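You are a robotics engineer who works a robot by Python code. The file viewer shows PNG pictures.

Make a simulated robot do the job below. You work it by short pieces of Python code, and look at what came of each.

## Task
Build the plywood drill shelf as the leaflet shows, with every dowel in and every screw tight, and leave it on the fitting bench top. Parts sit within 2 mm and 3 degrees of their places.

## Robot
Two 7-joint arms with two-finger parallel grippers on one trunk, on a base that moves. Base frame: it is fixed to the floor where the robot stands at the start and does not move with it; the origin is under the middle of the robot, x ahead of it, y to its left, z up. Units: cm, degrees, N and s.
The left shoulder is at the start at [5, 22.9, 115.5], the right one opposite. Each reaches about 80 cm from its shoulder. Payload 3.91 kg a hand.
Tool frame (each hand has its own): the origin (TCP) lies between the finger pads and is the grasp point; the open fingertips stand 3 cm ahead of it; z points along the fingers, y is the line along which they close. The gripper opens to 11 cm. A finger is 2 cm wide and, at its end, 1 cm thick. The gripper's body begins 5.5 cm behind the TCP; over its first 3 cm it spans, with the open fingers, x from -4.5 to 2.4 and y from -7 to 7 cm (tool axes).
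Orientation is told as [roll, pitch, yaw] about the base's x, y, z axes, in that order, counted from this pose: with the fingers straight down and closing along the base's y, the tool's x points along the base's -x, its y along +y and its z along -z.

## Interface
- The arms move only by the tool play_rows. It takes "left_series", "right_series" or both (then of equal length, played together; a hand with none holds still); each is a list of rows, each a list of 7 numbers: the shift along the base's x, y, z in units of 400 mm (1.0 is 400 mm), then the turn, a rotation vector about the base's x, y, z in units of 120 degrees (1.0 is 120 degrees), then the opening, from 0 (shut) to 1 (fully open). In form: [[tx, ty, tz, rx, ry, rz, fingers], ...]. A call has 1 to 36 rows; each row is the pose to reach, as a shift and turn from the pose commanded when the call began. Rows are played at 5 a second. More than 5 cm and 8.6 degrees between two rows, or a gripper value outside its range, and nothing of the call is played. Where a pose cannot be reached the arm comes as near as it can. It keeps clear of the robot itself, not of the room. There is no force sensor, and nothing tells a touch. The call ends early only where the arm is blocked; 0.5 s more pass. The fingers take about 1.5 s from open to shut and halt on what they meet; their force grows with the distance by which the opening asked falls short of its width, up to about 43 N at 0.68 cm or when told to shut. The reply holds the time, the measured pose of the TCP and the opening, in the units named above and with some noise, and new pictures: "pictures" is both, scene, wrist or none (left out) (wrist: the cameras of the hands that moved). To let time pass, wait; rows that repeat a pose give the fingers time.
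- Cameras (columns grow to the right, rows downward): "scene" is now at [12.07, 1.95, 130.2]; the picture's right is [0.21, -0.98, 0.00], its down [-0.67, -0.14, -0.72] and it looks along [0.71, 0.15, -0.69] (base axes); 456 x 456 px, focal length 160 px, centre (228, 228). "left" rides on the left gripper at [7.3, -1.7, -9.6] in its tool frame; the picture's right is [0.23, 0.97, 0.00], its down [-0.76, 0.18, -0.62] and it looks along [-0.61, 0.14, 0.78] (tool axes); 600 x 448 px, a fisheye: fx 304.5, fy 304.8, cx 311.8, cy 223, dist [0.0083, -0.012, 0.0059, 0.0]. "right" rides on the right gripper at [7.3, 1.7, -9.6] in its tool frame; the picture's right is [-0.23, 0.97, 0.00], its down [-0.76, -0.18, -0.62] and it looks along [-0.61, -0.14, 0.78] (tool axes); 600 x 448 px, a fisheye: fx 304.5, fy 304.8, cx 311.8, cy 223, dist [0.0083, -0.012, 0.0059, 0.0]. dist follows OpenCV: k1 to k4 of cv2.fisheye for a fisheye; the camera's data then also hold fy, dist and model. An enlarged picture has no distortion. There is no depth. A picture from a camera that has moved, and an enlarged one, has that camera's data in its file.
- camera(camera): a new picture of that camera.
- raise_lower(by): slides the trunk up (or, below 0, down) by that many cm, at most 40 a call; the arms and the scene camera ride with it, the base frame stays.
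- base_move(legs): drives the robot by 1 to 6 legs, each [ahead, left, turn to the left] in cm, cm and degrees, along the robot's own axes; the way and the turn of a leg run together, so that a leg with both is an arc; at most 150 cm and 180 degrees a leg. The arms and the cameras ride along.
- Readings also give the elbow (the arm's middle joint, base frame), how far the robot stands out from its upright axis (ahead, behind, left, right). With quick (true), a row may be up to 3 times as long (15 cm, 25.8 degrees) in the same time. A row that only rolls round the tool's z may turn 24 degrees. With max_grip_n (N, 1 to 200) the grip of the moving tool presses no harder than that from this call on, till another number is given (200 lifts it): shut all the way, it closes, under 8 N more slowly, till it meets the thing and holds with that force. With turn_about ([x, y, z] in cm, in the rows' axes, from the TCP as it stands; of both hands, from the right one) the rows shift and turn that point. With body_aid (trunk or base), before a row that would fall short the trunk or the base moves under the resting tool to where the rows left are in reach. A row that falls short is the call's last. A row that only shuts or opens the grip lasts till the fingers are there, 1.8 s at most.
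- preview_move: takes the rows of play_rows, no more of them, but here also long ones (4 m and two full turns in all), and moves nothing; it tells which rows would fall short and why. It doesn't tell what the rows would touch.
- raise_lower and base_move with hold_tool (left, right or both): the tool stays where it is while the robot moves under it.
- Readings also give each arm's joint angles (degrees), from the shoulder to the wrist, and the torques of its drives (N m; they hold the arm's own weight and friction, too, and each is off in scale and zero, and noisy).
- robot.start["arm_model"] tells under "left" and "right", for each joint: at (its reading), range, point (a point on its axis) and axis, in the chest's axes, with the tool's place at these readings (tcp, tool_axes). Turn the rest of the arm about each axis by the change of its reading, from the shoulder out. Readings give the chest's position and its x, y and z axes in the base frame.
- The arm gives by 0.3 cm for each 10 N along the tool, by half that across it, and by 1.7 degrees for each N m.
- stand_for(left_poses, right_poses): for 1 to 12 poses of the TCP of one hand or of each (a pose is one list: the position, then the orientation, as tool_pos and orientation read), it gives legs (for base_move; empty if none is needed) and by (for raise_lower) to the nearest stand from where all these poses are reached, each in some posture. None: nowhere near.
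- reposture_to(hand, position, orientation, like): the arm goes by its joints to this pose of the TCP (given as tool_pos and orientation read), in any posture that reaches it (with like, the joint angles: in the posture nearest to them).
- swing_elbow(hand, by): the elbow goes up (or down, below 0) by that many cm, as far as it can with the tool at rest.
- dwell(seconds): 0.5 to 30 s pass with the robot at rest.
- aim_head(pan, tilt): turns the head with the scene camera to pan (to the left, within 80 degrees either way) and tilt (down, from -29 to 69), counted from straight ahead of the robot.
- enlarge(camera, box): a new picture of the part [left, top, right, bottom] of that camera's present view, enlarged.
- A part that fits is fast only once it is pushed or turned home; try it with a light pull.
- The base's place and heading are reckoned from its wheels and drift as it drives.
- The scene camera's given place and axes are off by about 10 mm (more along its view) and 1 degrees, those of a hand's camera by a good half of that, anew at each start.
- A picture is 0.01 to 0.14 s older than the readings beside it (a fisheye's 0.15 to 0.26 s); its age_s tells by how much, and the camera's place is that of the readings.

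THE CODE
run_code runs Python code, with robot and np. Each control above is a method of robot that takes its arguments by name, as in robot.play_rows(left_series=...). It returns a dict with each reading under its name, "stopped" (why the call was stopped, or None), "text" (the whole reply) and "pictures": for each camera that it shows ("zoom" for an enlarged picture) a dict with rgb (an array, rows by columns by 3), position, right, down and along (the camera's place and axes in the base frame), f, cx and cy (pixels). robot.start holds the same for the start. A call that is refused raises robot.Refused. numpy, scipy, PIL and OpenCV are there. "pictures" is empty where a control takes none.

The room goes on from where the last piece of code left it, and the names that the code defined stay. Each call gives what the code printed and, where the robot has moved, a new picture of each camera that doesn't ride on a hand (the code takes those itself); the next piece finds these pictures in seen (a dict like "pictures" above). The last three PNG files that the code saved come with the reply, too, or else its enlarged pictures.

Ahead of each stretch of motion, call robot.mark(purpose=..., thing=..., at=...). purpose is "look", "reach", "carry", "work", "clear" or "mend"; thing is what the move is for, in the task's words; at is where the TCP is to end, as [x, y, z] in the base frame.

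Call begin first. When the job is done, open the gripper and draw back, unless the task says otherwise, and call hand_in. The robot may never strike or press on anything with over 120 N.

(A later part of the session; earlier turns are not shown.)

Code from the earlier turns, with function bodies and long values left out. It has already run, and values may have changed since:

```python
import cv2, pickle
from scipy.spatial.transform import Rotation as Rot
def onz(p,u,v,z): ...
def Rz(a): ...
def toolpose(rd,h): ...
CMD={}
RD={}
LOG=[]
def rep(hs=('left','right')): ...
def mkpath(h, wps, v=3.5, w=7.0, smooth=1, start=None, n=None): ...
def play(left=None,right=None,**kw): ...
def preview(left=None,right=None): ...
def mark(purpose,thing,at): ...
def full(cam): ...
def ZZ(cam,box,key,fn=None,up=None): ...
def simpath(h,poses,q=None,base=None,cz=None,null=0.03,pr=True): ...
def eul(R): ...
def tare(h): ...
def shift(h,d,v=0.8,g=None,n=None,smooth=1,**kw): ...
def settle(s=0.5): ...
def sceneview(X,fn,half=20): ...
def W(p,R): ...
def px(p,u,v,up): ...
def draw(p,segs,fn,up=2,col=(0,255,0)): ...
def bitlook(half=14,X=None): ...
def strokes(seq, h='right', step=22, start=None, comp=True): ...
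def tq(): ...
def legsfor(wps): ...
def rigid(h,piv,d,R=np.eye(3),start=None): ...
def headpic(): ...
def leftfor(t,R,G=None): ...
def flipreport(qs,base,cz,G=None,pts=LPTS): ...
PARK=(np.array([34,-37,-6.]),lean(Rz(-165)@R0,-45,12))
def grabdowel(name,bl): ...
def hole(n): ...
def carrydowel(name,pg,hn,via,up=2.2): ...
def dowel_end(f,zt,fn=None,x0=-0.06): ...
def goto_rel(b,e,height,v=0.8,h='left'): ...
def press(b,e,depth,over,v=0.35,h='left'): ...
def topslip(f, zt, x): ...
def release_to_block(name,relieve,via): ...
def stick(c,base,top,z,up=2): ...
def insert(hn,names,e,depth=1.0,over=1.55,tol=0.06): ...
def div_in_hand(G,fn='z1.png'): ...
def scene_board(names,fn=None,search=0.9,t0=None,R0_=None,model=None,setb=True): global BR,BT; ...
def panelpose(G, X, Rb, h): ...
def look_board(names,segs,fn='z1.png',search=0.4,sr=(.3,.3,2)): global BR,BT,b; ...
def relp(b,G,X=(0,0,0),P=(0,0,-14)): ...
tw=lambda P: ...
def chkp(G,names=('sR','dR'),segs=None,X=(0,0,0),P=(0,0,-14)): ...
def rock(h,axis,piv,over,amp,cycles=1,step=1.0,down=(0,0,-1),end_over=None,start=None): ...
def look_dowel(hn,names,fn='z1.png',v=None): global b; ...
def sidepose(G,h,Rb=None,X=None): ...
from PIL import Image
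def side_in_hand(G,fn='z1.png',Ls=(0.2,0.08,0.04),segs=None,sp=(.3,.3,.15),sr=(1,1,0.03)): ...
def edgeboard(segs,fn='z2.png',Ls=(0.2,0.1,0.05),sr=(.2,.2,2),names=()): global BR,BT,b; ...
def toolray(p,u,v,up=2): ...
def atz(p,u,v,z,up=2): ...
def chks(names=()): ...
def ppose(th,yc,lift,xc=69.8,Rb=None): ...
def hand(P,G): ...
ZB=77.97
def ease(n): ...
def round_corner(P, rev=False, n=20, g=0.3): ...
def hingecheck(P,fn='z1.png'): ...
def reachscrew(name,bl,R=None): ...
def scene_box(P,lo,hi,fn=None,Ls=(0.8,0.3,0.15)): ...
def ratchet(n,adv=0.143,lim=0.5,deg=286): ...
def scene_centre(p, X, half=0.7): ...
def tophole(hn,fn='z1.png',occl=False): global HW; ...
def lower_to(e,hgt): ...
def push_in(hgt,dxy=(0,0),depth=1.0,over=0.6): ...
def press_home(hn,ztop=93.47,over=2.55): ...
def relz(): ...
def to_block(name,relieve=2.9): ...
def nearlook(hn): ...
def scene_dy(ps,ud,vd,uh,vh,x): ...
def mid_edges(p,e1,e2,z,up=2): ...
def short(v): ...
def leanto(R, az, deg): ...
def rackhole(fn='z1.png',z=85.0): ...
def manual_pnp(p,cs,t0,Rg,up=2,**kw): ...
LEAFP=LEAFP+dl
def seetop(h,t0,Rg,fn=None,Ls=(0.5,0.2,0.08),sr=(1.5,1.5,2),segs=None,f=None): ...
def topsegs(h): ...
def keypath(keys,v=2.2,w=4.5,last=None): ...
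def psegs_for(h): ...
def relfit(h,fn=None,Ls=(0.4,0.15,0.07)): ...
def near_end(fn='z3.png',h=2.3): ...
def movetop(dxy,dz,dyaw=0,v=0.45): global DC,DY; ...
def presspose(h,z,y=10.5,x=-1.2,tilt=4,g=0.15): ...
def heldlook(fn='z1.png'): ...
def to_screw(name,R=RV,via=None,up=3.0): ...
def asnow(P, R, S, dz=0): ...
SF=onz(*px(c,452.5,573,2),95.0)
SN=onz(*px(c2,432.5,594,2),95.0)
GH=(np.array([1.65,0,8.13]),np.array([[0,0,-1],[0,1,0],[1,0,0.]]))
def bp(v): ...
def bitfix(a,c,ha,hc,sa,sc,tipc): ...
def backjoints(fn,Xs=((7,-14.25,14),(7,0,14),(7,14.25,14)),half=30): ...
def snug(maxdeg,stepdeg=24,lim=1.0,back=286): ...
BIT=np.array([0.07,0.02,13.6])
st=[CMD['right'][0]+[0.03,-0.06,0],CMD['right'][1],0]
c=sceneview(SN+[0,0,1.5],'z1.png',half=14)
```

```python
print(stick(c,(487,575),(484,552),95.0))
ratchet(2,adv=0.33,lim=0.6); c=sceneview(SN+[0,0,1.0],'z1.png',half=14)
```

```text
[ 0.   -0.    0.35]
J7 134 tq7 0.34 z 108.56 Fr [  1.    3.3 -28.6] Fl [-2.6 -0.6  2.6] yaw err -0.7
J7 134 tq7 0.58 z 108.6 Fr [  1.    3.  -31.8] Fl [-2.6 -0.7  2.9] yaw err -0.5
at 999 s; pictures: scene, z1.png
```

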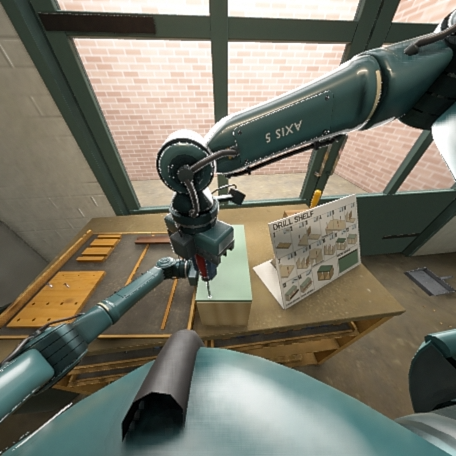

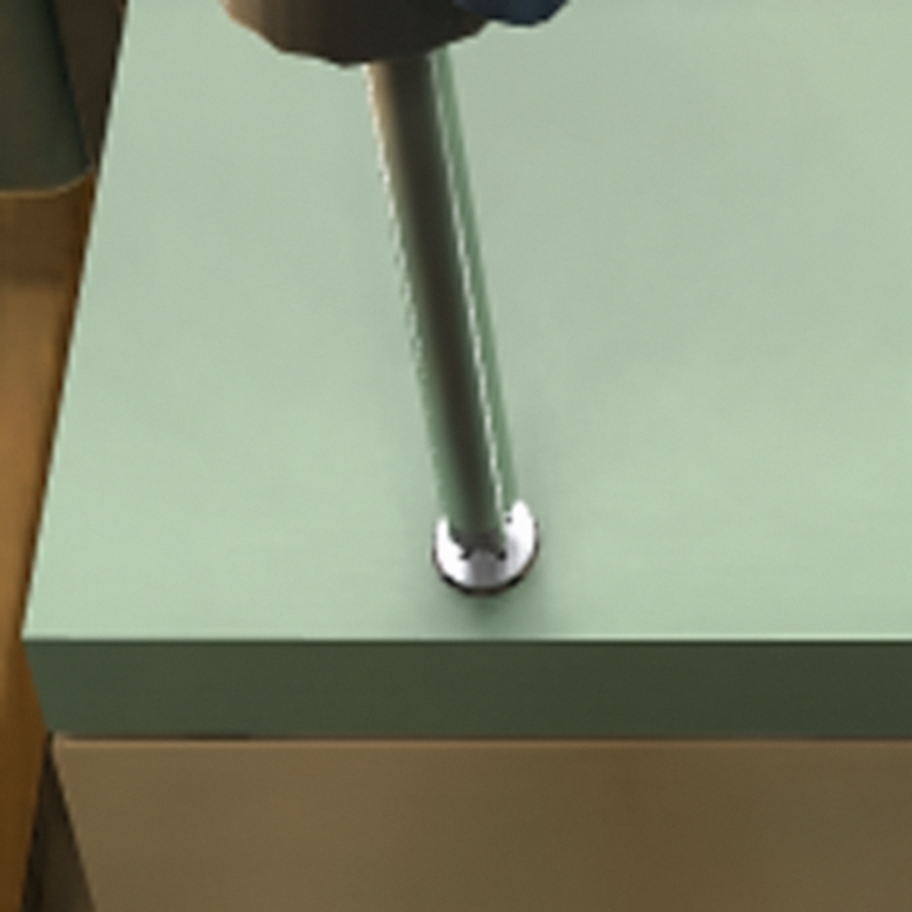

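```python
play(right=strokes([(-286,0),(166,0.1)],step=23.9)); tq()
snug(120,stepdeg=20); c=sceneview(SN+[0,0,1.0],'z1.png',half=14)
```

```text
J7 19 tq7 0.57 z 108.38 Fr [  0.4   2.3 -34. ] Fl [-2.7 -0.8  3.6] yaw err -1.2
J7 39 tq7 0.54 z 108.37 Fr [  0.5   1.9 -33.4] Fl [-2.8 -0.9  3.7] yaw err -0.8
J7 59 tq7 0.58 z 108.52 Fr [  1.1   2.3 -31.3] Fl [-3.3 -0.4  3.5] yaw err -0.8
J7 78 tq7 0.48 z 108.51 Fr [  0.9   1.3 -31.6] Fl [-2.4 -1.3  3.7] yaw err -0.8
J7 97 tq7 0.61 z 108.31 Fr [  1.3   2.2 -33.9] Fl [-3.  -0.7  4. ] yaw err -0.9
J7 116 tq7 0.63 z 108.3 Fr [  0.9   2.6 -33.9] Fl [-2.7 -1.8  3.7] yaw err -0.9
J7 134 tq7 0.47 z 108.36 Fr [  1.6   2.5 -33.5] Fl [-3.  -0.8  3.9] yaw err -0.8
at 1008 s; pictures: scene, z1.png
```

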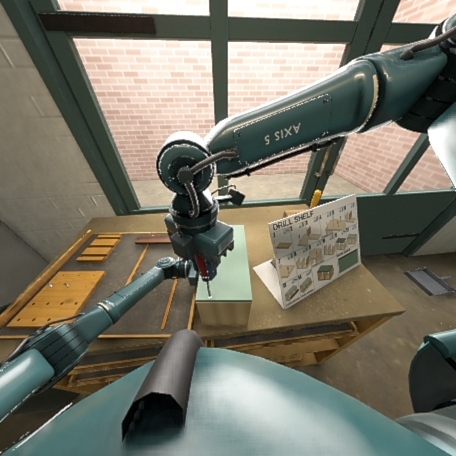

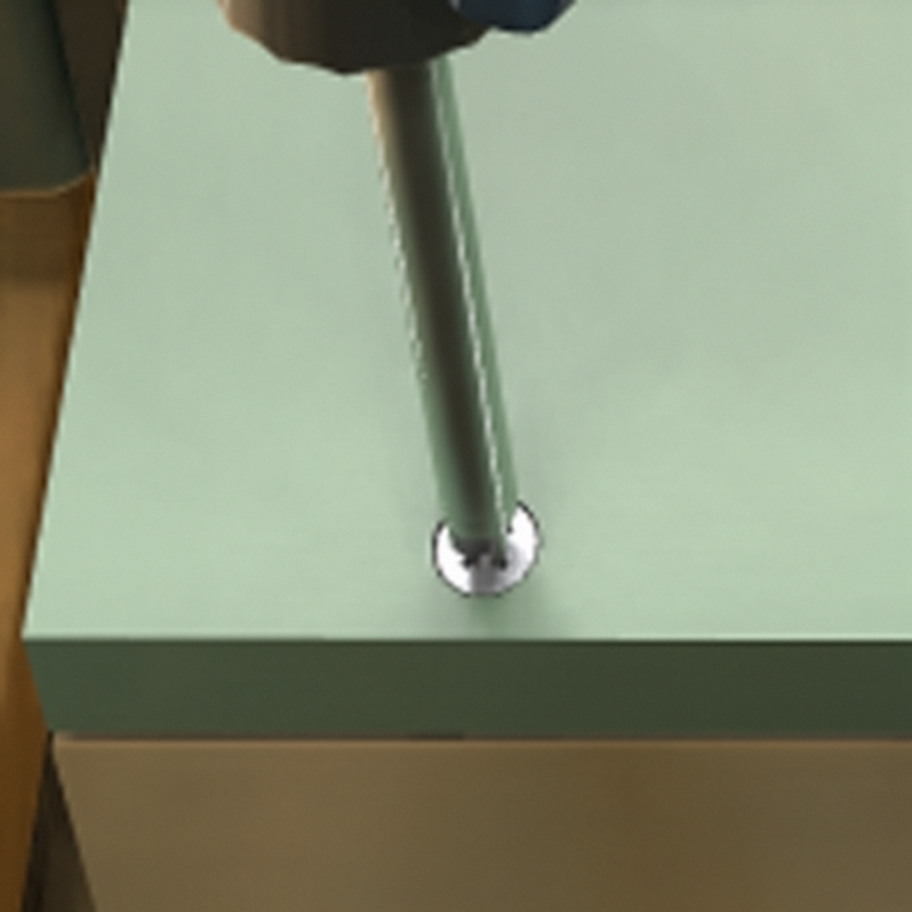

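```python
snug(280,stepdeg=16); c=sceneview(SN+[0,0,1.0],'z1.png',half=14)
```

```text
J7 -128 tq7 0.47 z 108.47 Fr [  0.4   2.7 -31.6] Fl [-2.7 -1.3  3.9] yaw err -0.9
J7 -112 tq7 0.6 z 108.46 Fr [ -0.4   2.9 -31.8] Fl [-2.3 -0.6  3.3] yaw err -0.9
J7 -96 tq7 0.59 z 108.45 Fr [ -0.4   3.2 -30.8] Fl [-2.  -0.5  3.6] yaw err -0.9
J7 -81 tq7 0.62 z 108.32 Fr [ -0.4   2.8 -34.1] Fl [-2.4 -0.5  3.6] yaw err -1.0
J7 -65 tq7 0.65 z 108.31 Fr [ -0.    2.3 -33.4] Fl [-2.5 -0.3  3.7] yaw err -1.0
J7 -50 tq7 0.57 z 108.3 Fr [ -0.1   2.2 -31.2] Fl [-2.6 -0.6  3.3] yaw err -1.1
J7 -34 tq7 0.57 z 108.33 Fr [  0.7   2.  -33.9] Fl [-2.  -0.8  3.5] yaw err -1.1
J7 -18 tq7 0.62 z 108.26 Fr [  0.1   1.8 -31.3] Fl [-1.9 -1.5  3.5] yaw err -0.9
J7 -2 tq7 0.54 z 108.26 Fr [  0.2   3.1 -31.4] Fl [-2.5 -0.7  4. ] yaw err -1.1
J7 14 tq7 0.67 z 108.25 Fr [  0.    1.6 -31.2] Fl [-1.7 -0.7  3.7] yaw err -1.1
J7 29 tq7 0.73 z 108.22 Fr [  0.5   2.6 -33.5] Fl [-1.7 -1.4  4. ] yaw err -1.1
J7 45 tq7 0.7 z 108.21 Fr [  0.5   2.  -31.7] Fl [-1.8 -1.3  4.6] yaw err -1.0
J7 61 tq7 0.71 z 108.2 Fr [  0.8   2.8 -33.9] Fl [-2.3 -0.7  5.1] yaw err -0.9
J7 76 tq7 0.73 z 108.24 Fr [  1.    3.1 -34.5] Fl [-2.  -0.9  5.4] yaw err -0.8
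J7 91 tq7 0.61 z 108.35 Fr [  0.7   2.2 -33.4] Fl [-1.9 -1.4  5.4] yaw err -1.0
J7 107 tq7 0.64 z 108.34 Fr [  0.9   2.3 -34. ] Fl [-2.  -0.4  6.2] yaw err -1.0
J7 122 tq7 0.74 z 108.33 Fr [  0.7   3.3 -34.4] Fl [-1.5 -2.   5.5] yaw err -1.3
J7 137 tq7 0.73 z 108.36 Fr [  1.    2.9 -34.3] Fl [-1.  -2.2  5.6] yaw err -0.9
at 1022 s; pictures: scene, z1.png
```

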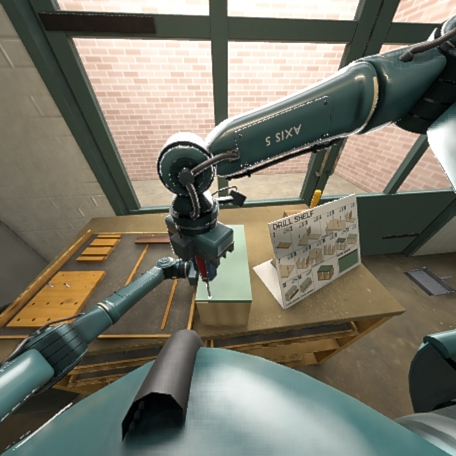

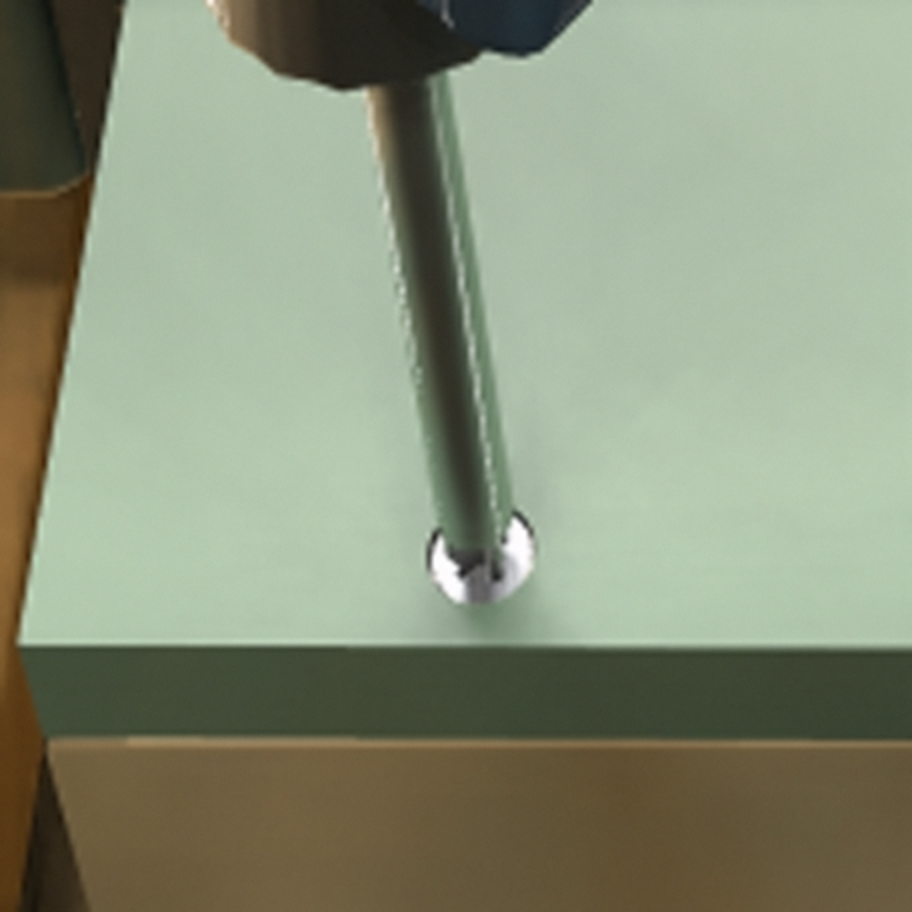

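```python
snug(130,stepdeg=12,back=143); c=sceneview(SN+[0,0,1.0],'z1.png',half=14)
```

```text
J7 11 tq7 0.61 z 108.22 Fr [  1.    1.6 -33.7] Fl [-2.3 -1.1  6.7] yaw err -0.9
J7 23 tq7 0.78 z 108.22 Fr [  1.5   1.2 -35. ] Fl [-2.1 -0.7  6.9] yaw err -0.7
J7 28 tq7 0.76 z 108.22 Fr [  1.3   1.9 -36.1] Fl [-1.7 -1.1  6.7] yaw err -1.4
J7 40 tq7 1.11 z 108.2 Fr [  0.7   2.5 -36.6] Fl [-1.4 -1.   6.4] yaw err -1.6
at 1027 s; pictures: scene, z1.png
```

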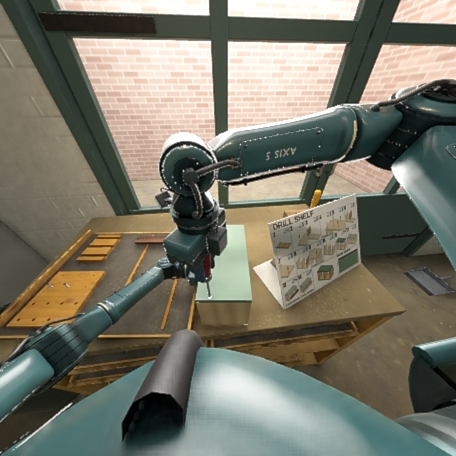

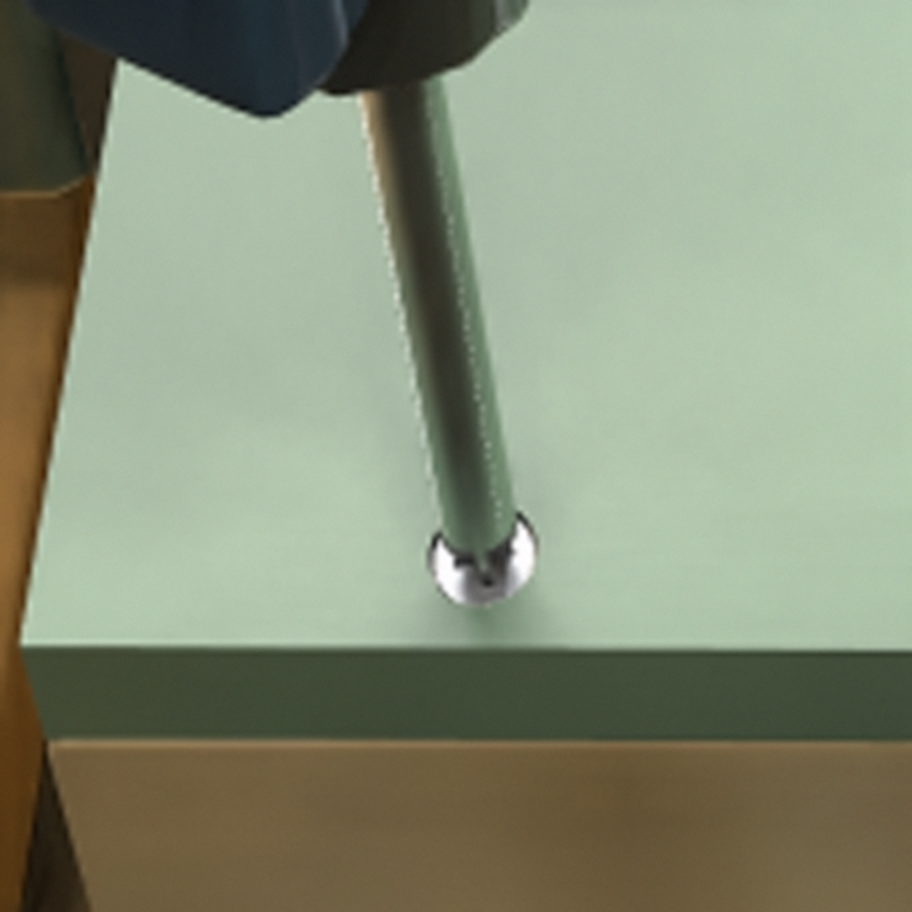

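```python
for k in range(3):
    play(right=strokes([(4,0)],step=12)); tq()
    if RD['right_joint torques'][6]>1.25: break
```

```text
J7 43 tq7 1.16 z 108.2 Fr [  1.3   0.9 -36.9] Fl [-1.7 -1.3  6.5] yaw err -1.7
J7 47 tq7 1.18 z 108.2 Fr [  0.8   1.  -34. ] Fl [-1.5 -0.6  6.7] yaw err -2.0
J7 51 tq7 1.22 z 108.22 Fr [  0.8   1.5 -34.6] Fl [-1.3 -1.   6.4] yaw err -2.2
at 1028 s; pictures: scene
```

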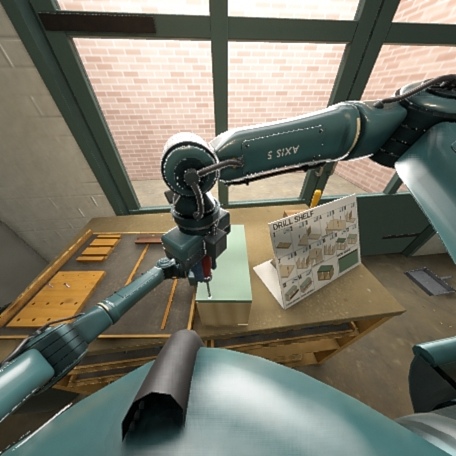

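```python
rep(); c=sceneview(SN+[0,0,1.0],'z1.png',half=14); a=ZZ('right',[266,70,366,170],'r1','z2.png',1.5)
for l in LOG[-12:]: print(l['time'],l['right_width'],l['right_joint torques'][6],l['left_tool_pos'],l['left_width'],np.round(l['left_joint torques'],2))
print([ (i,l['right_joint angles'][6],l['right_joint torques'][6],l['right_width']) for i,l in enumerate(LOG[:477]) if l['right_joint torques'][6]>0.72])
```

```text
t 1028.4 stopped None base [20.29, -12.81, 10.5] chest z 119.3
left [66.66 -8.67 87.58] [-161.6, 89.8, -70.2] w 1.5 err [ 0.03 -0.05 -0.07] [-0.19 -0.07 -0.14] 
    q [38.9, 15.6, -57.3, 58.5, 138.6, -65.3, 73.8] elbow [39.42, 20.86, 96.41]
right [ 52.19  -7.12 108.22] [0.4, 0.6, -124.8] w 2.7 err [-0.01  0.08  1.21] [ 0.25 -0.68  2.15] 
    q [111.3, 17.2, -94.9, 115.0, -71.4, 82.9, 51.0] elbow [58.9, -36.42, 130.07]
1020.3 2.7 0.61 [66.66, -8.66, 87.59] 1.5 [12.07 -1.89  4.05  5.44  1.14 -0.6  -0.2 ]
1021.1 2.7 0.64 [66.66, -8.66, 87.59] 1.5 [12.38 -1.52  4.49  5.47  1.26 -0.66 -0.22]
1021.7 2.7 0.74 [66.66, -8.66, 87.59] 1.5 [11.93 -1.91  4.1   6.02  1.17 -0.46 -0.2 ]
1022.2 2.7 0.73 [66.66, -8.66, 87.58] 1.5 [12.38 -2.24  4.33  5.67  1.15 -0.45 -0.13]
1023.9 2.7 -0.02 [66.66, -8.66, 87.58] 1.5 [12.14 -1.85  4.51  5.69  1.29 -0.63 -0.11]
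1024.6 2.7 0.61 [66.66, -8.66, 87.58] 1.5 [12.45 -2.12  4.49  5.7   1.32 -0.77 -0.21]
1025.5 2.7 0.78 [66.66, -8.66, 87.58] 1.5 [12.93 -2.01  4.52  5.48  1.33 -0.8  -0.18]
1026.2 2.7 0.76 [66.66, -8.66, 87.58] 1.5 [12.27 -1.65  4.55  6.23  1.41 -0.53 -0.1 ]
1026.7 2.7 1.11 [66.66, -8.66, 87.58] 1.5 [12.52 -1.85  4.67  5.7   1.31 -0.57 -0.18]
1027.3 2.7 1.16 [66.66, -8.66, 87.58] 1.5 [12.42 -2.03  4.52  5.79  1.32 -0.61 -0.16]
1027.9 2.7 1.18 [66.66, -8.66, 87.58] 1.5 [12.92 -2.11  4.83  5.04  1.37 -0.71 -0.2 ]
1028.4 2.7 1.22 [66.66, -8.67, 87.58] 1.5 [12.58 -1.77  4.52  5.67  1.35 -0.53 -0.14]
[(166, 11.3, 0.78, 2.67), (167, 11.5, 0.78, 2.67), (170, 30.9, 0.87, 2.72), (171, 31.3, 0.8, 2.71), (172, 41.4, 1.17, 2.7), (188, 43.3, 1.38, 2.72), (189, 43.8, 1.24, 2.72), (347, 33.2, 1.33, 2.67), (348, 35.9, 1.33, 2.67), (349, 36.0, 1.03, 2.67)]
at 1028 s; pictures: z1.png, z2.png
```

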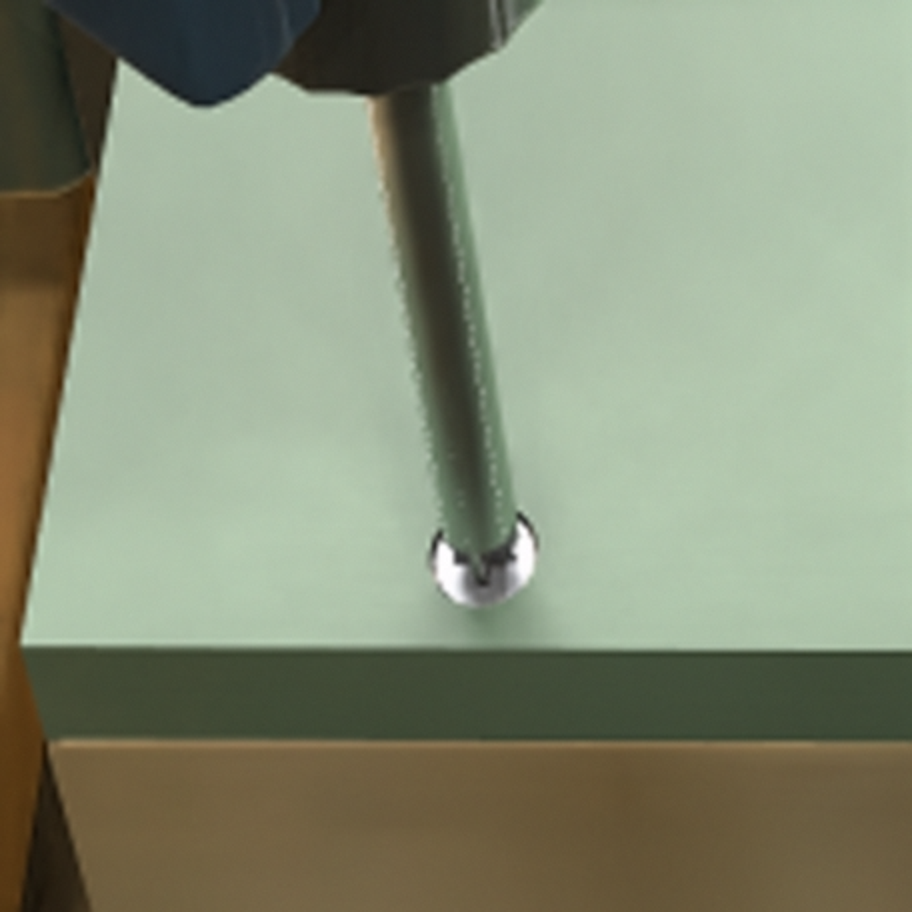

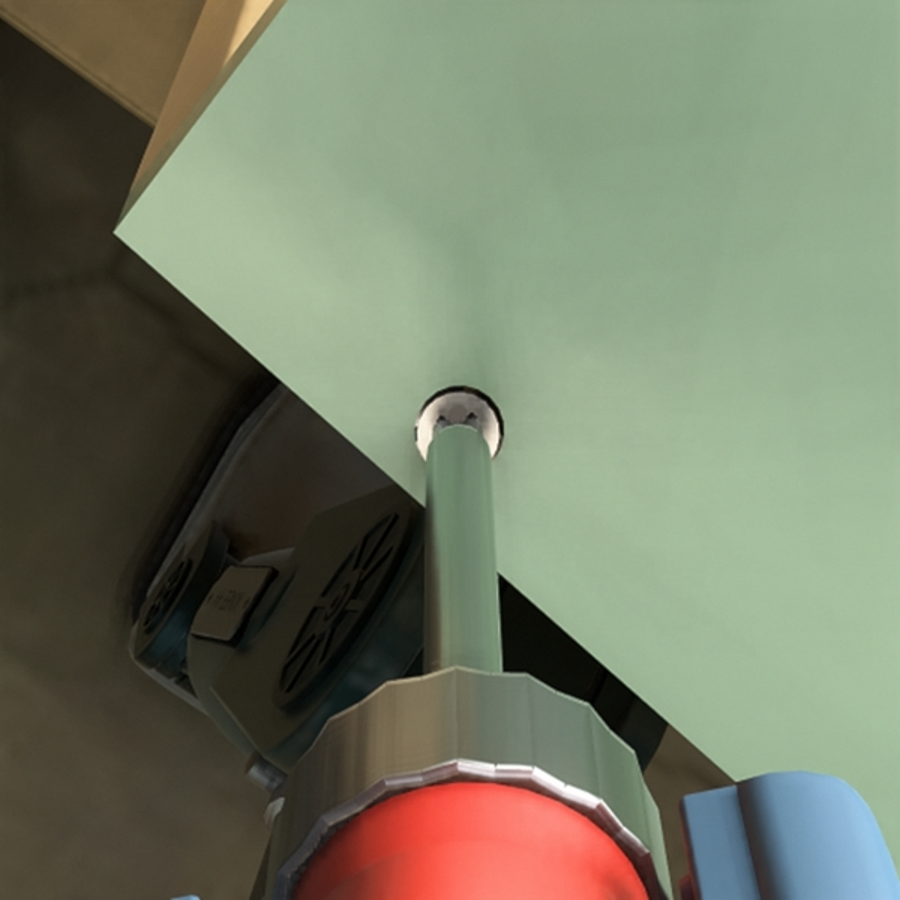

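```python
for k in range(2):
    play(right=strokes([(4,0)],step=12)); tq()
    if RD['right_joint torques'][6]>1.32: break
```

```text
J7 55 tq7 0.97 z 108.22 Fr [  0.9   0.4 -31.2] Fl [-0.5 -0.6  6.5] yaw err -1.8
J7 58 tq7 1.31 z 108.22 Fr [  0.9   0.6 -31.2] Fl [-1.5  0.4  6.9] yaw err -2.1
at 1030 s; pictures: scene
```

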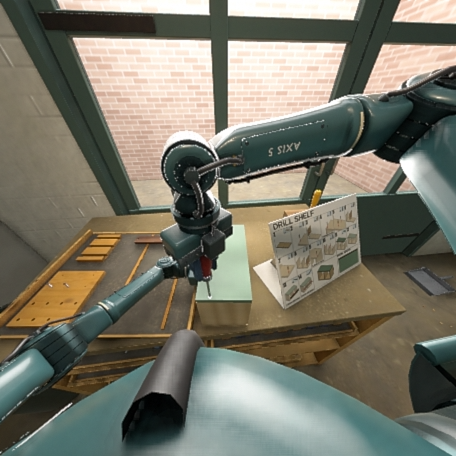

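```python
Pp,Rp=W(*PARK); print(Pp,eul(Rp))
p1=strokes([(-7,0)],step=12); st=p1[-1]; top=np.array([st[0][0],st[0][1],RD['right_tool_pos'][2]])
p2=mkpath('right',[(top+[0,0,1.2],None,0,1.0),(top+[0.5,-3,4],None,0,2.5),(Pp,Rp,0)],v=4.2,smooth=1,start=st)
print(len(p2),preview(right=p1+p2),min(np.linalg.norm(LEAFP-(P[0]+P[1]@BIT),axis=1).min() for P in p2))
mark('clear','screwdriver',Pp); play(right=p1+p2); settle(); rep()
c=sceneview(SF+[0,0,0.5],'z1.png',half=9); c2=sceneview(SN+[0,0,0.5],'z2.png',half=14)
f=full('scene'); c3=ZZ('scene',[165,205,295,335],'s3','z3.png',2)
```

```text
[ 60.463 -42.994 113.19 ] [169.57   -5.967  26.045]
14 every row is in reach 9.871967764868018
t 1033.6 stopped None base [20.28, -12.81, 10.5] chest z 119.49
left [66.65 -8.71 87.58] [-172.5, 89.8, -81.4] w 1.5 err [ 0.02 -0.09 -0.07] [-0.2  -0.03 -0.44] 
    q [38.9, 15.4, -57.4, 58.2, 138.6, -65.5, 73.6] elbow [39.28, 20.59, 96.62]
right [ 60.48 -43.25 112.91] [10.4, 5.7, -154.0] w 2.66 err [ 0.02 -0.26 -0.28] [-0.09  0.25 -0.04] 
    q [119.8, 83.5, -95.1, 126.8, -84.6, 107.3, 27.2] elbow [39.98, -63.31, 122.13]
at 1034 s; pictures: scene, z1.png, z2.png, z3.png
```

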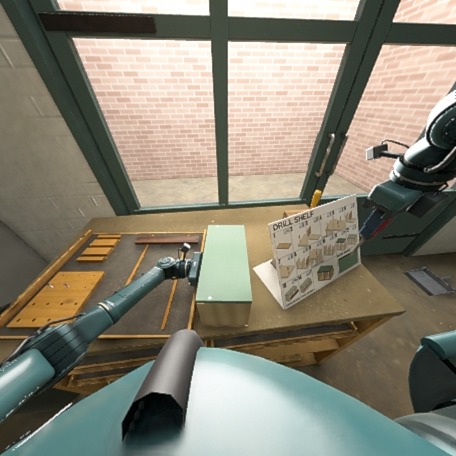

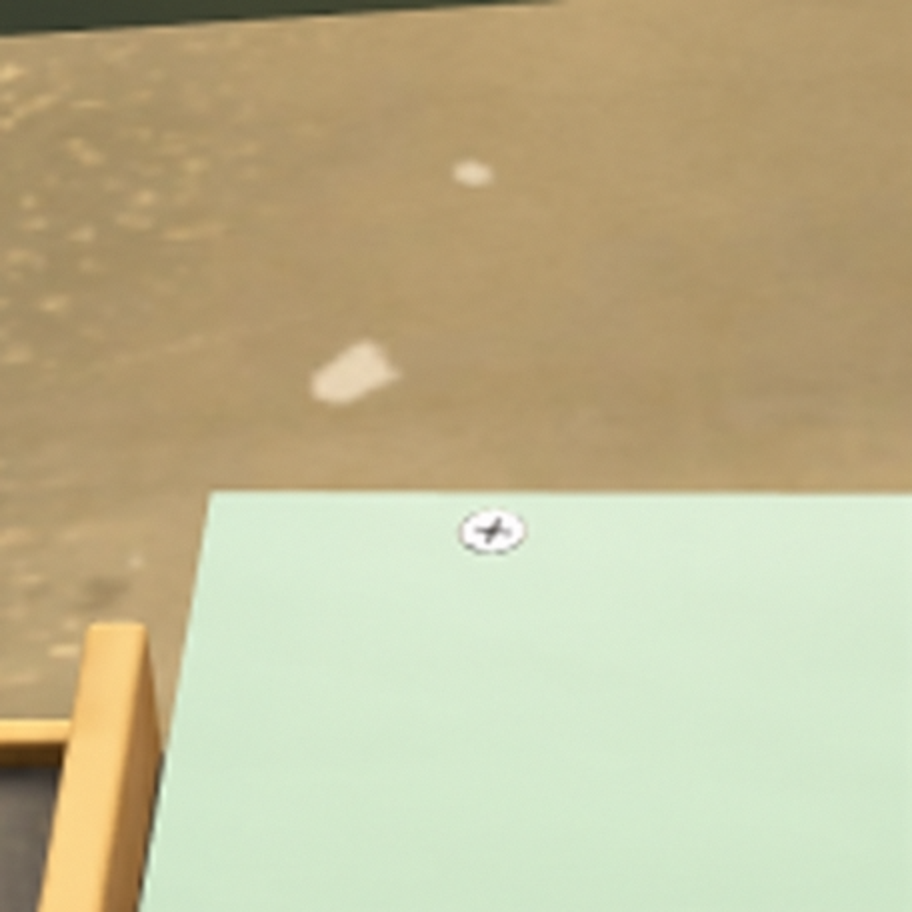

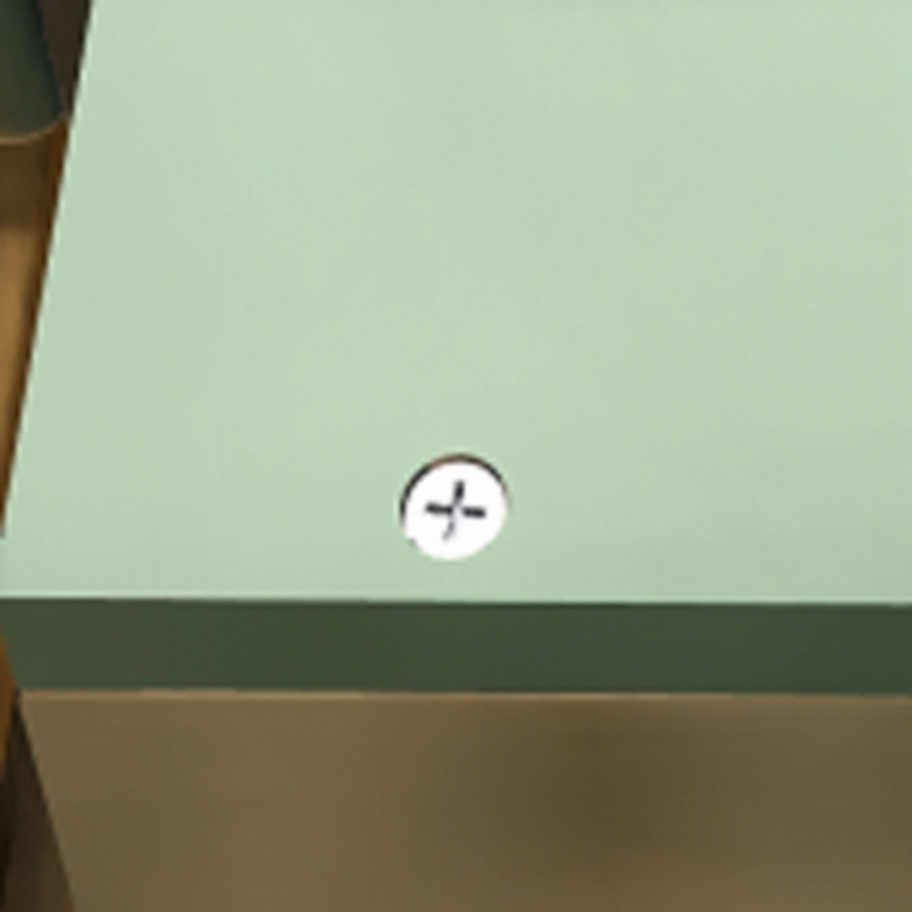

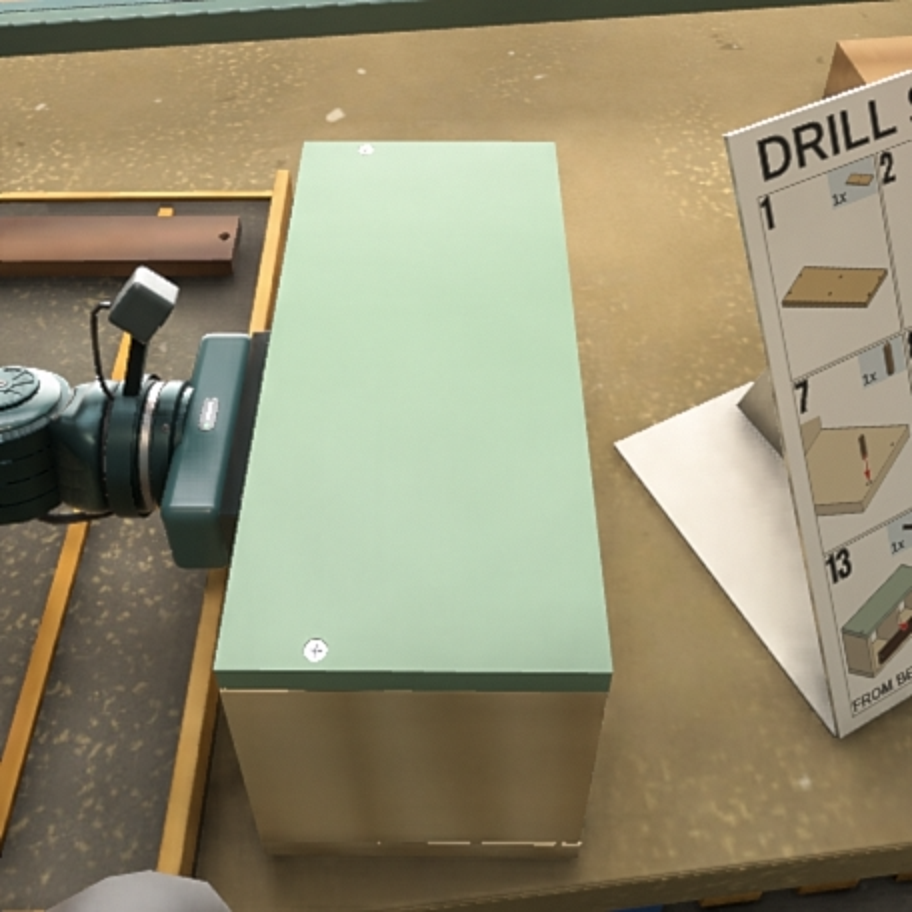

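```python
SF=onz(*px(c,492,531,2),94.97); SN=onz(*px(c2,455.5,507,2),94.97); d=SF-SN; yaw=np.degrees(np.arctan2(d[1],d[0])); print(SF.round(2),SN.round(2),np.linalg.norm(d).round(2),yaw.round(2))
BR=Rz(90+yaw); BT=(SF+SN)/2-BR@[3.5,0,15.5]; print(BT)
def inb(X): return (BR.T@(X-BT)).round(2)
for nm,uv,z in [('rim far',(291,172),81.5),('rim near',(186,872),81.5),('rim mid',(222,575),81.5),('plate corner',(614,443),78.1),('leaf top',(724,134),104.4),('leaf front',(838,738),78.1),('bench edge',(700,872),77.97)]:
    X=onz(*px(c3,*uv,2),z); print(nm,X.round(2),inb(X))
G=(BR.T@(CMD['left'][0]-BT),BR.T@CMD['left'][1]); print(G[0],np.degrees(Rot.from_matrix(GH[1].T@G[1]).as_rotvec()),ZB)
```

```text
[80.77 -6.42 94.97] [52.35 -7.04 94.97] 28.43 1.25
[ 66.638 -10.23   79.47 ]
rim far [94.82  0.9  81.5 ] [ 10.51 -28.42   2.03]
rim near [49.57 -0.92 81.5 ] [ 9.68 16.86  2.03]
rim mid [62.95  0.05 81.5 ] [10.36  3.47  2.03]
plate corner [ 74.15 -21.05  78.1 ] [-10.98  -7.27  -1.37]
leaf top [ 70.55 -22.97 104.4 ] [-12.82  -3.63  24.93]
leaf front [ 57.3  -30.31  78.1 ] [-19.87   9.77  -1.37]
bench edge [ 51.4  -22.88  77.97] [-12.32  15.51  -1.5 ]
[ 1.61  -0.027  8.18 ] [0.296 0.    0.   ] 77.97
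at 1034 s; pictures: none, as the robot has not moved
```

```python
CORN=np.array([[x,y,z] for x in(-7,7) for y in(-15,15) for z in(-1.5,15.5)],float); CEN=np.array([0,0,7.])
Rb=Rz(91.5); n=20; pl=[]; Ps=[]
pl.append([CMD['left'][0]+[0,0,0.3],CMD['left'][1],0])
for s in ease(n):
    lift=np.interp(s,[0,0.1,0.85,1],[0.4,0.7,0.7,0.45]); P=ppose(-90*s,-10.23-0.2*s,lift,66.64+0.36*s,Rz(90+yaw+(1.5-yaw)*s)); Ps.append(P); pl.append([*hand(P,G),0])
print(preview(left=pl)); o=simpath('left',pl,pr=False)
for P,H_,x in list(zip(Ps,pl[1:],o[1:]))[1::2]:
    C=P[0]+CORN@P[1].T; cam=H_[0]+H_[1]@[9,-1.7,-10]; print(H_[0].round(1),x[0].round(0),'ymin %.1f ymax %.1f zmin %.1f'%(C[:,1].min(),C[:,1].max(),C[:,2].min()),'cam',cam.round(1),'leaf %.1f'%np.linalg.norm(LEAFP+[-0.75,0.6,0]-cam,axis=1).min())
```

```text
every row is in reach
[66.7 -8.8 89.1] [ 32.  11. -38.  66. 112. -71.  89.] ymin -18.4 ymax -2.1 zmin 78.6 cam [68.1  0.3 99. ] leaf 24.0
[66.7 -9.  90.1] [ 34.  13. -40.  72. 104. -68.  98.] ymin -19.4 ymax -1.1 zmin 78.7 cam [ 68.2  -1.3 101.2] leaf 22.0
[66.7 -9.3 91. ] [ 38.  16. -46.  78.  98. -66. 109.] ymin -20.4 ymax -0.2 zmin 78.7 cam [ 68.3  -3.6 103.2] leaf 19.5
[66.8 -9.6 91.5] [ 44.  17. -53.  82.  91. -66. 120.] ymin -21.2 ymax 0.6 zmin 78.7 cam [ 68.4  -6.3 104.6] leaf 16.8
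[ 66.8 -10.   91.6] [ 51.  17. -59.  83.  83. -69. 130.] ymin -21.6 ymax 1.0 zmin 78.7 cam [ 68.5  -9.3 105. ] leaf 13.8
[ 66.9 -10.4  91.2] [ 56.  14. -64.  83.  77. -74. 138.] ymin -21.7 ymax 1.0 zmin 78.7 cam [ 68.6 -12.3 104.5] leaf 10.8
[ 66.9 -10.8  90.4] [ 59.  10. -68.  81.  71. -80. 143.] ymin -21.3 ymax 0.6 zmin 78.7 cam [ 68.7 -15.1 103.1] leaf 8.2
[ 67.  -11.2  89.3] [ 62.   5. -72.  77.  66. -85. 146.] ymin -20.7 ymax -0.1 zmin 78.7 cam [ 68.8 -17.5 101.2] leaf 6.2
[ 67.  -11.4  88.1] [ 62.   1. -74.  72.  62. -90. 147.] ymin -20.0 ymax -0.9 zmin 78.5 cam [ 68.9 -19.3  98.9] leaf 5.0
[ 67.1 -11.6  87. ] [ 62.  -3. -76.  68.  58. -93. 147.] ymin -19.3 ymax -1.5 zmin 78.4 cam [ 68.9 -20.6  97. ] leaf 4.4
at 1034 s; pictures: scene
```

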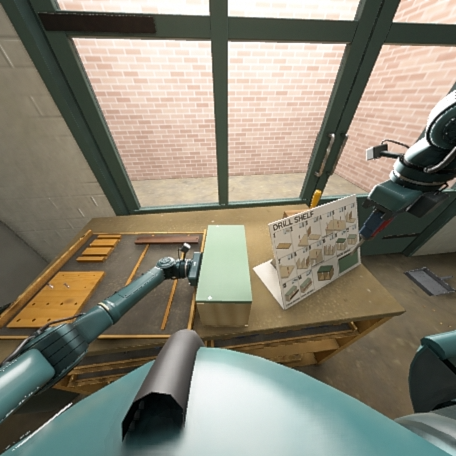

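```python
for lf in (0.2,-0.05,-0.2): P=ppose(-90,-10.43,lf,67.0,Rb); pl.append([*hand(P,G),0])
mark('carry','shelf',pl[-1][0]); play(left=pl); settle(); rep(('left',))
c3=ZZ('scene',[165,205,295,335],'s3','z1.png',2); f=full('left'); Image.fromarray(cv2.resize(f['rgb'],None,fx=1.5,fy=1.5,interpolation=cv2.INTER_CUBIC)).save('z2.png')
Hm=toolpose(RD,'left'); Rm=Hm[1]@G[1].T; Pm=Hm[0]-Rm@G[0]
E=[(CORN[i],CORN[j]) for i in range(8) for j in range(i) if (np.abs(CORN[i]-CORN[j])>0.1).sum()==1]
draw(c3,[(Pm+Rm@A,Pm+Rm@B) for A,B in E],'z1.png')
```

```text
t 1039.0 stopped None base [20.29, -12.81, 10.5] chest z 119.64
left [ 66.93 -11.61  86.48] [0.1, 0.2, 91.2] w 1.5 err [-0.13 -0.    0.1 ] [-0.21  0.39 -0.3 ] 
    q [81.6, -2.9, -105.6, 68.2, 87.6, -72.7, 153.3] elbow [51.91, 12.65, 114.35]
at 1039 s; pictures: scene, z2.png, z1.png
```

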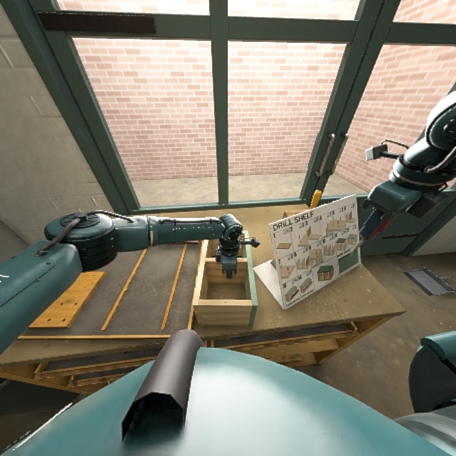

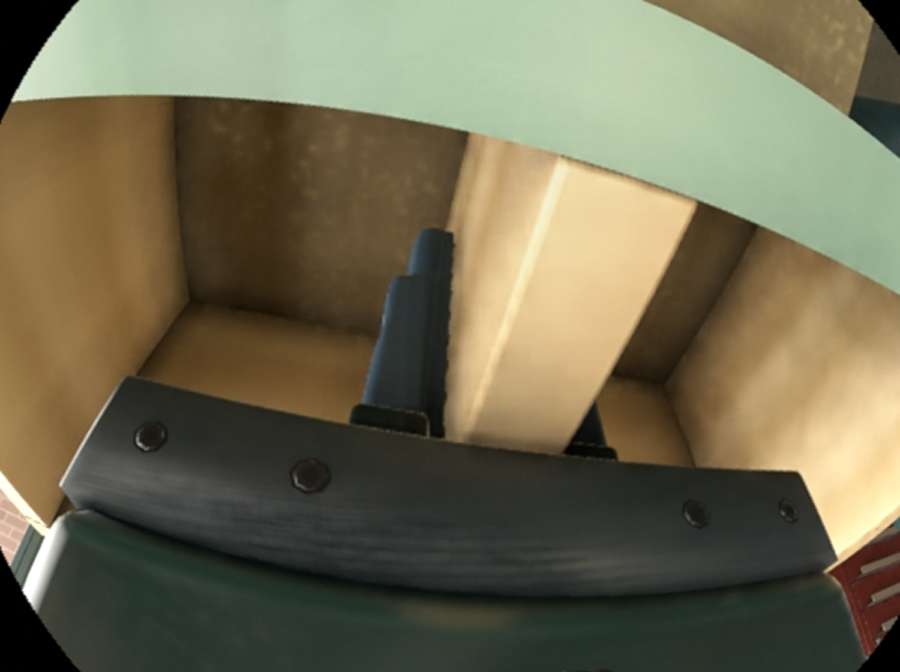

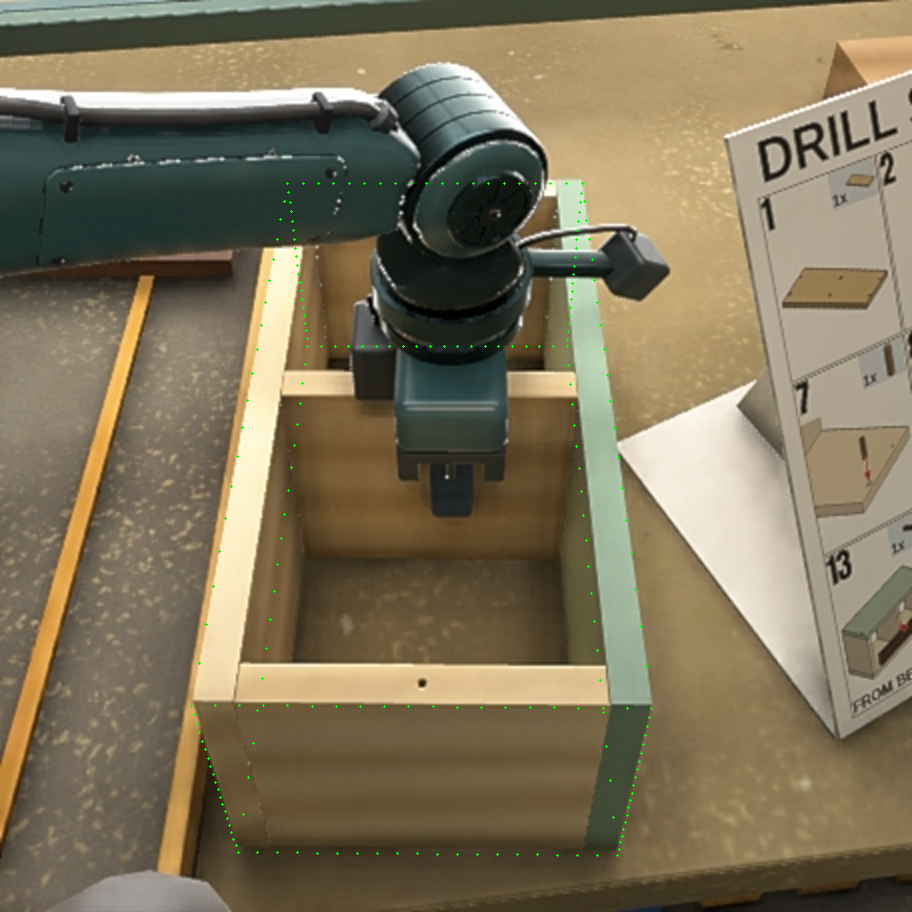

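```python
p0,Rc,_=CMD['left']; st=[p0+[0,0,0.1],Rc,0.26]
pl=[[p0,Rc,0.16],[p0+[0,0,0.05],Rc,0.22],st]+mkpath('left',[(p0+[0,0.8,3],None,0.28,1.5),(p0+[0,3.5,9.8],None,0.3,2.6),(np.array([70,2,98.]),None,0.45),(np.array([73,12,96.]),None,0.62)],v=4,smooth=1,start=st)
print(len(pl),preview(left=pl)); mark('clear','shelf',[67,-8,96.3]); play(left=pl[:9])
mark('reach','rail',[87.9,18.7,82.7]); play(left=pl[9:]); settle(); rep(('left',))
c3=ZZ('scene',[165,205,295,335],'s3','z1.png',2); f=full('left'); Image.fromarray(cv2.resize(f['rgb'],None,fx=1.5,fy=1.5,interpolation=cv2.INTER_CUBIC)).save('z2.png')
```

```text
15 every row is in reach
t 1044.3 stopped None base [20.29, -12.81, 10.5] chest z 119.06
left [73.1  12.12 95.92] [-0.4, 0.1, 91.2] w 6.81 err [ 0.1   0.12 -0.08] [-0.1  -0.11 -0.3 ] 
    q [92.8, 25.4, -103.1, 71.2, 96.1, -79.2, 125.7] elbow [47.33, 27.06, 120.1]
at 1044 s; pictures: scene, z1.png, z2.png
```

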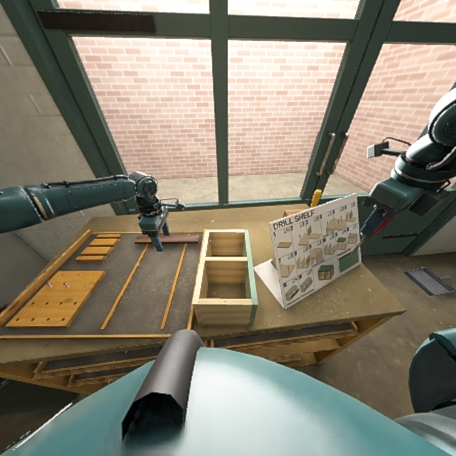

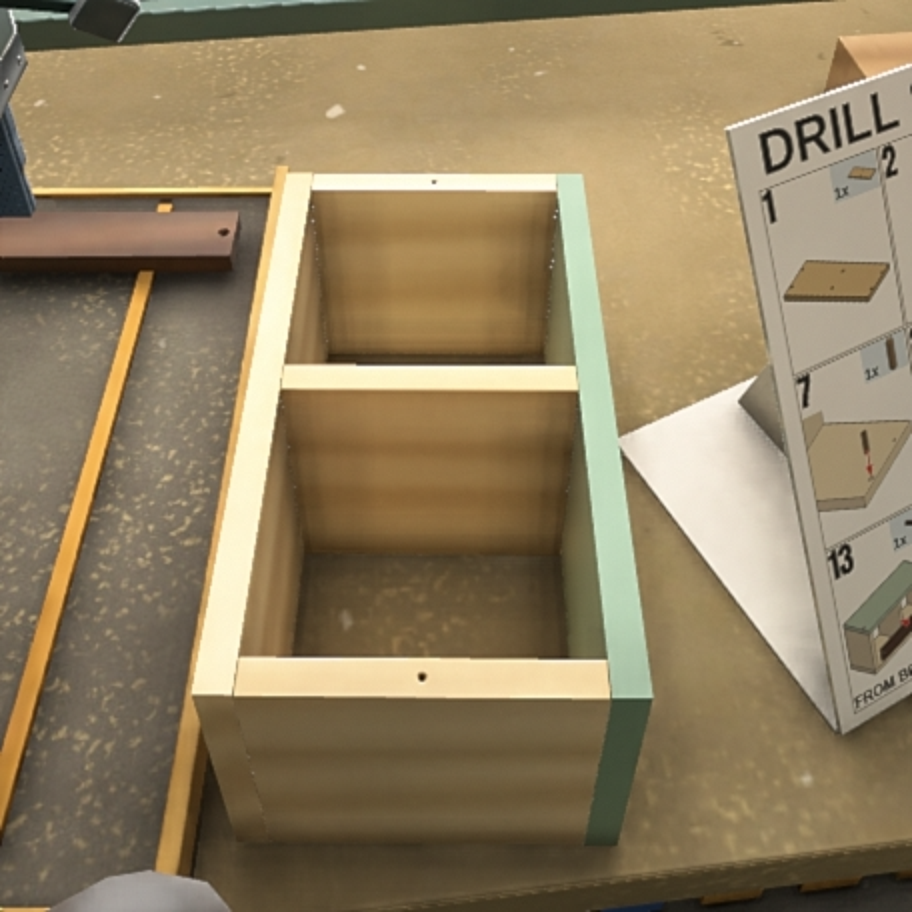

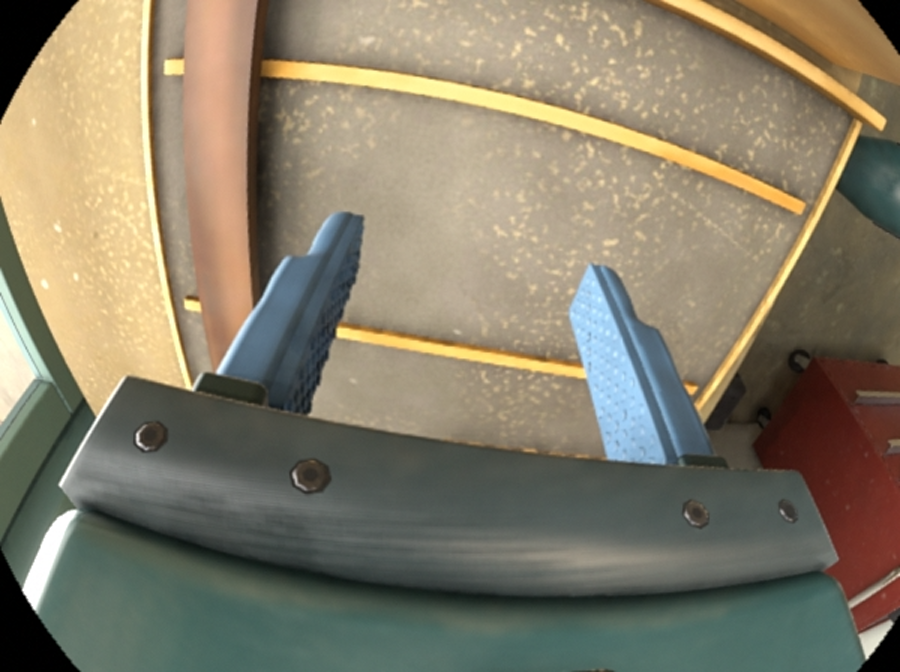

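```python
c4=ZZ('scene',[278,275,318,312],'s4','z1.png',2)
c5=sceneview(np.array([88.4,4.5,80.9]),'z2.png',half=12); c6=sceneview(np.array([87.4,33,80.9]),'z3.png',half=12)
```

```text
at 1044 s; pictures: z1.png, z2.png, z3.png
```

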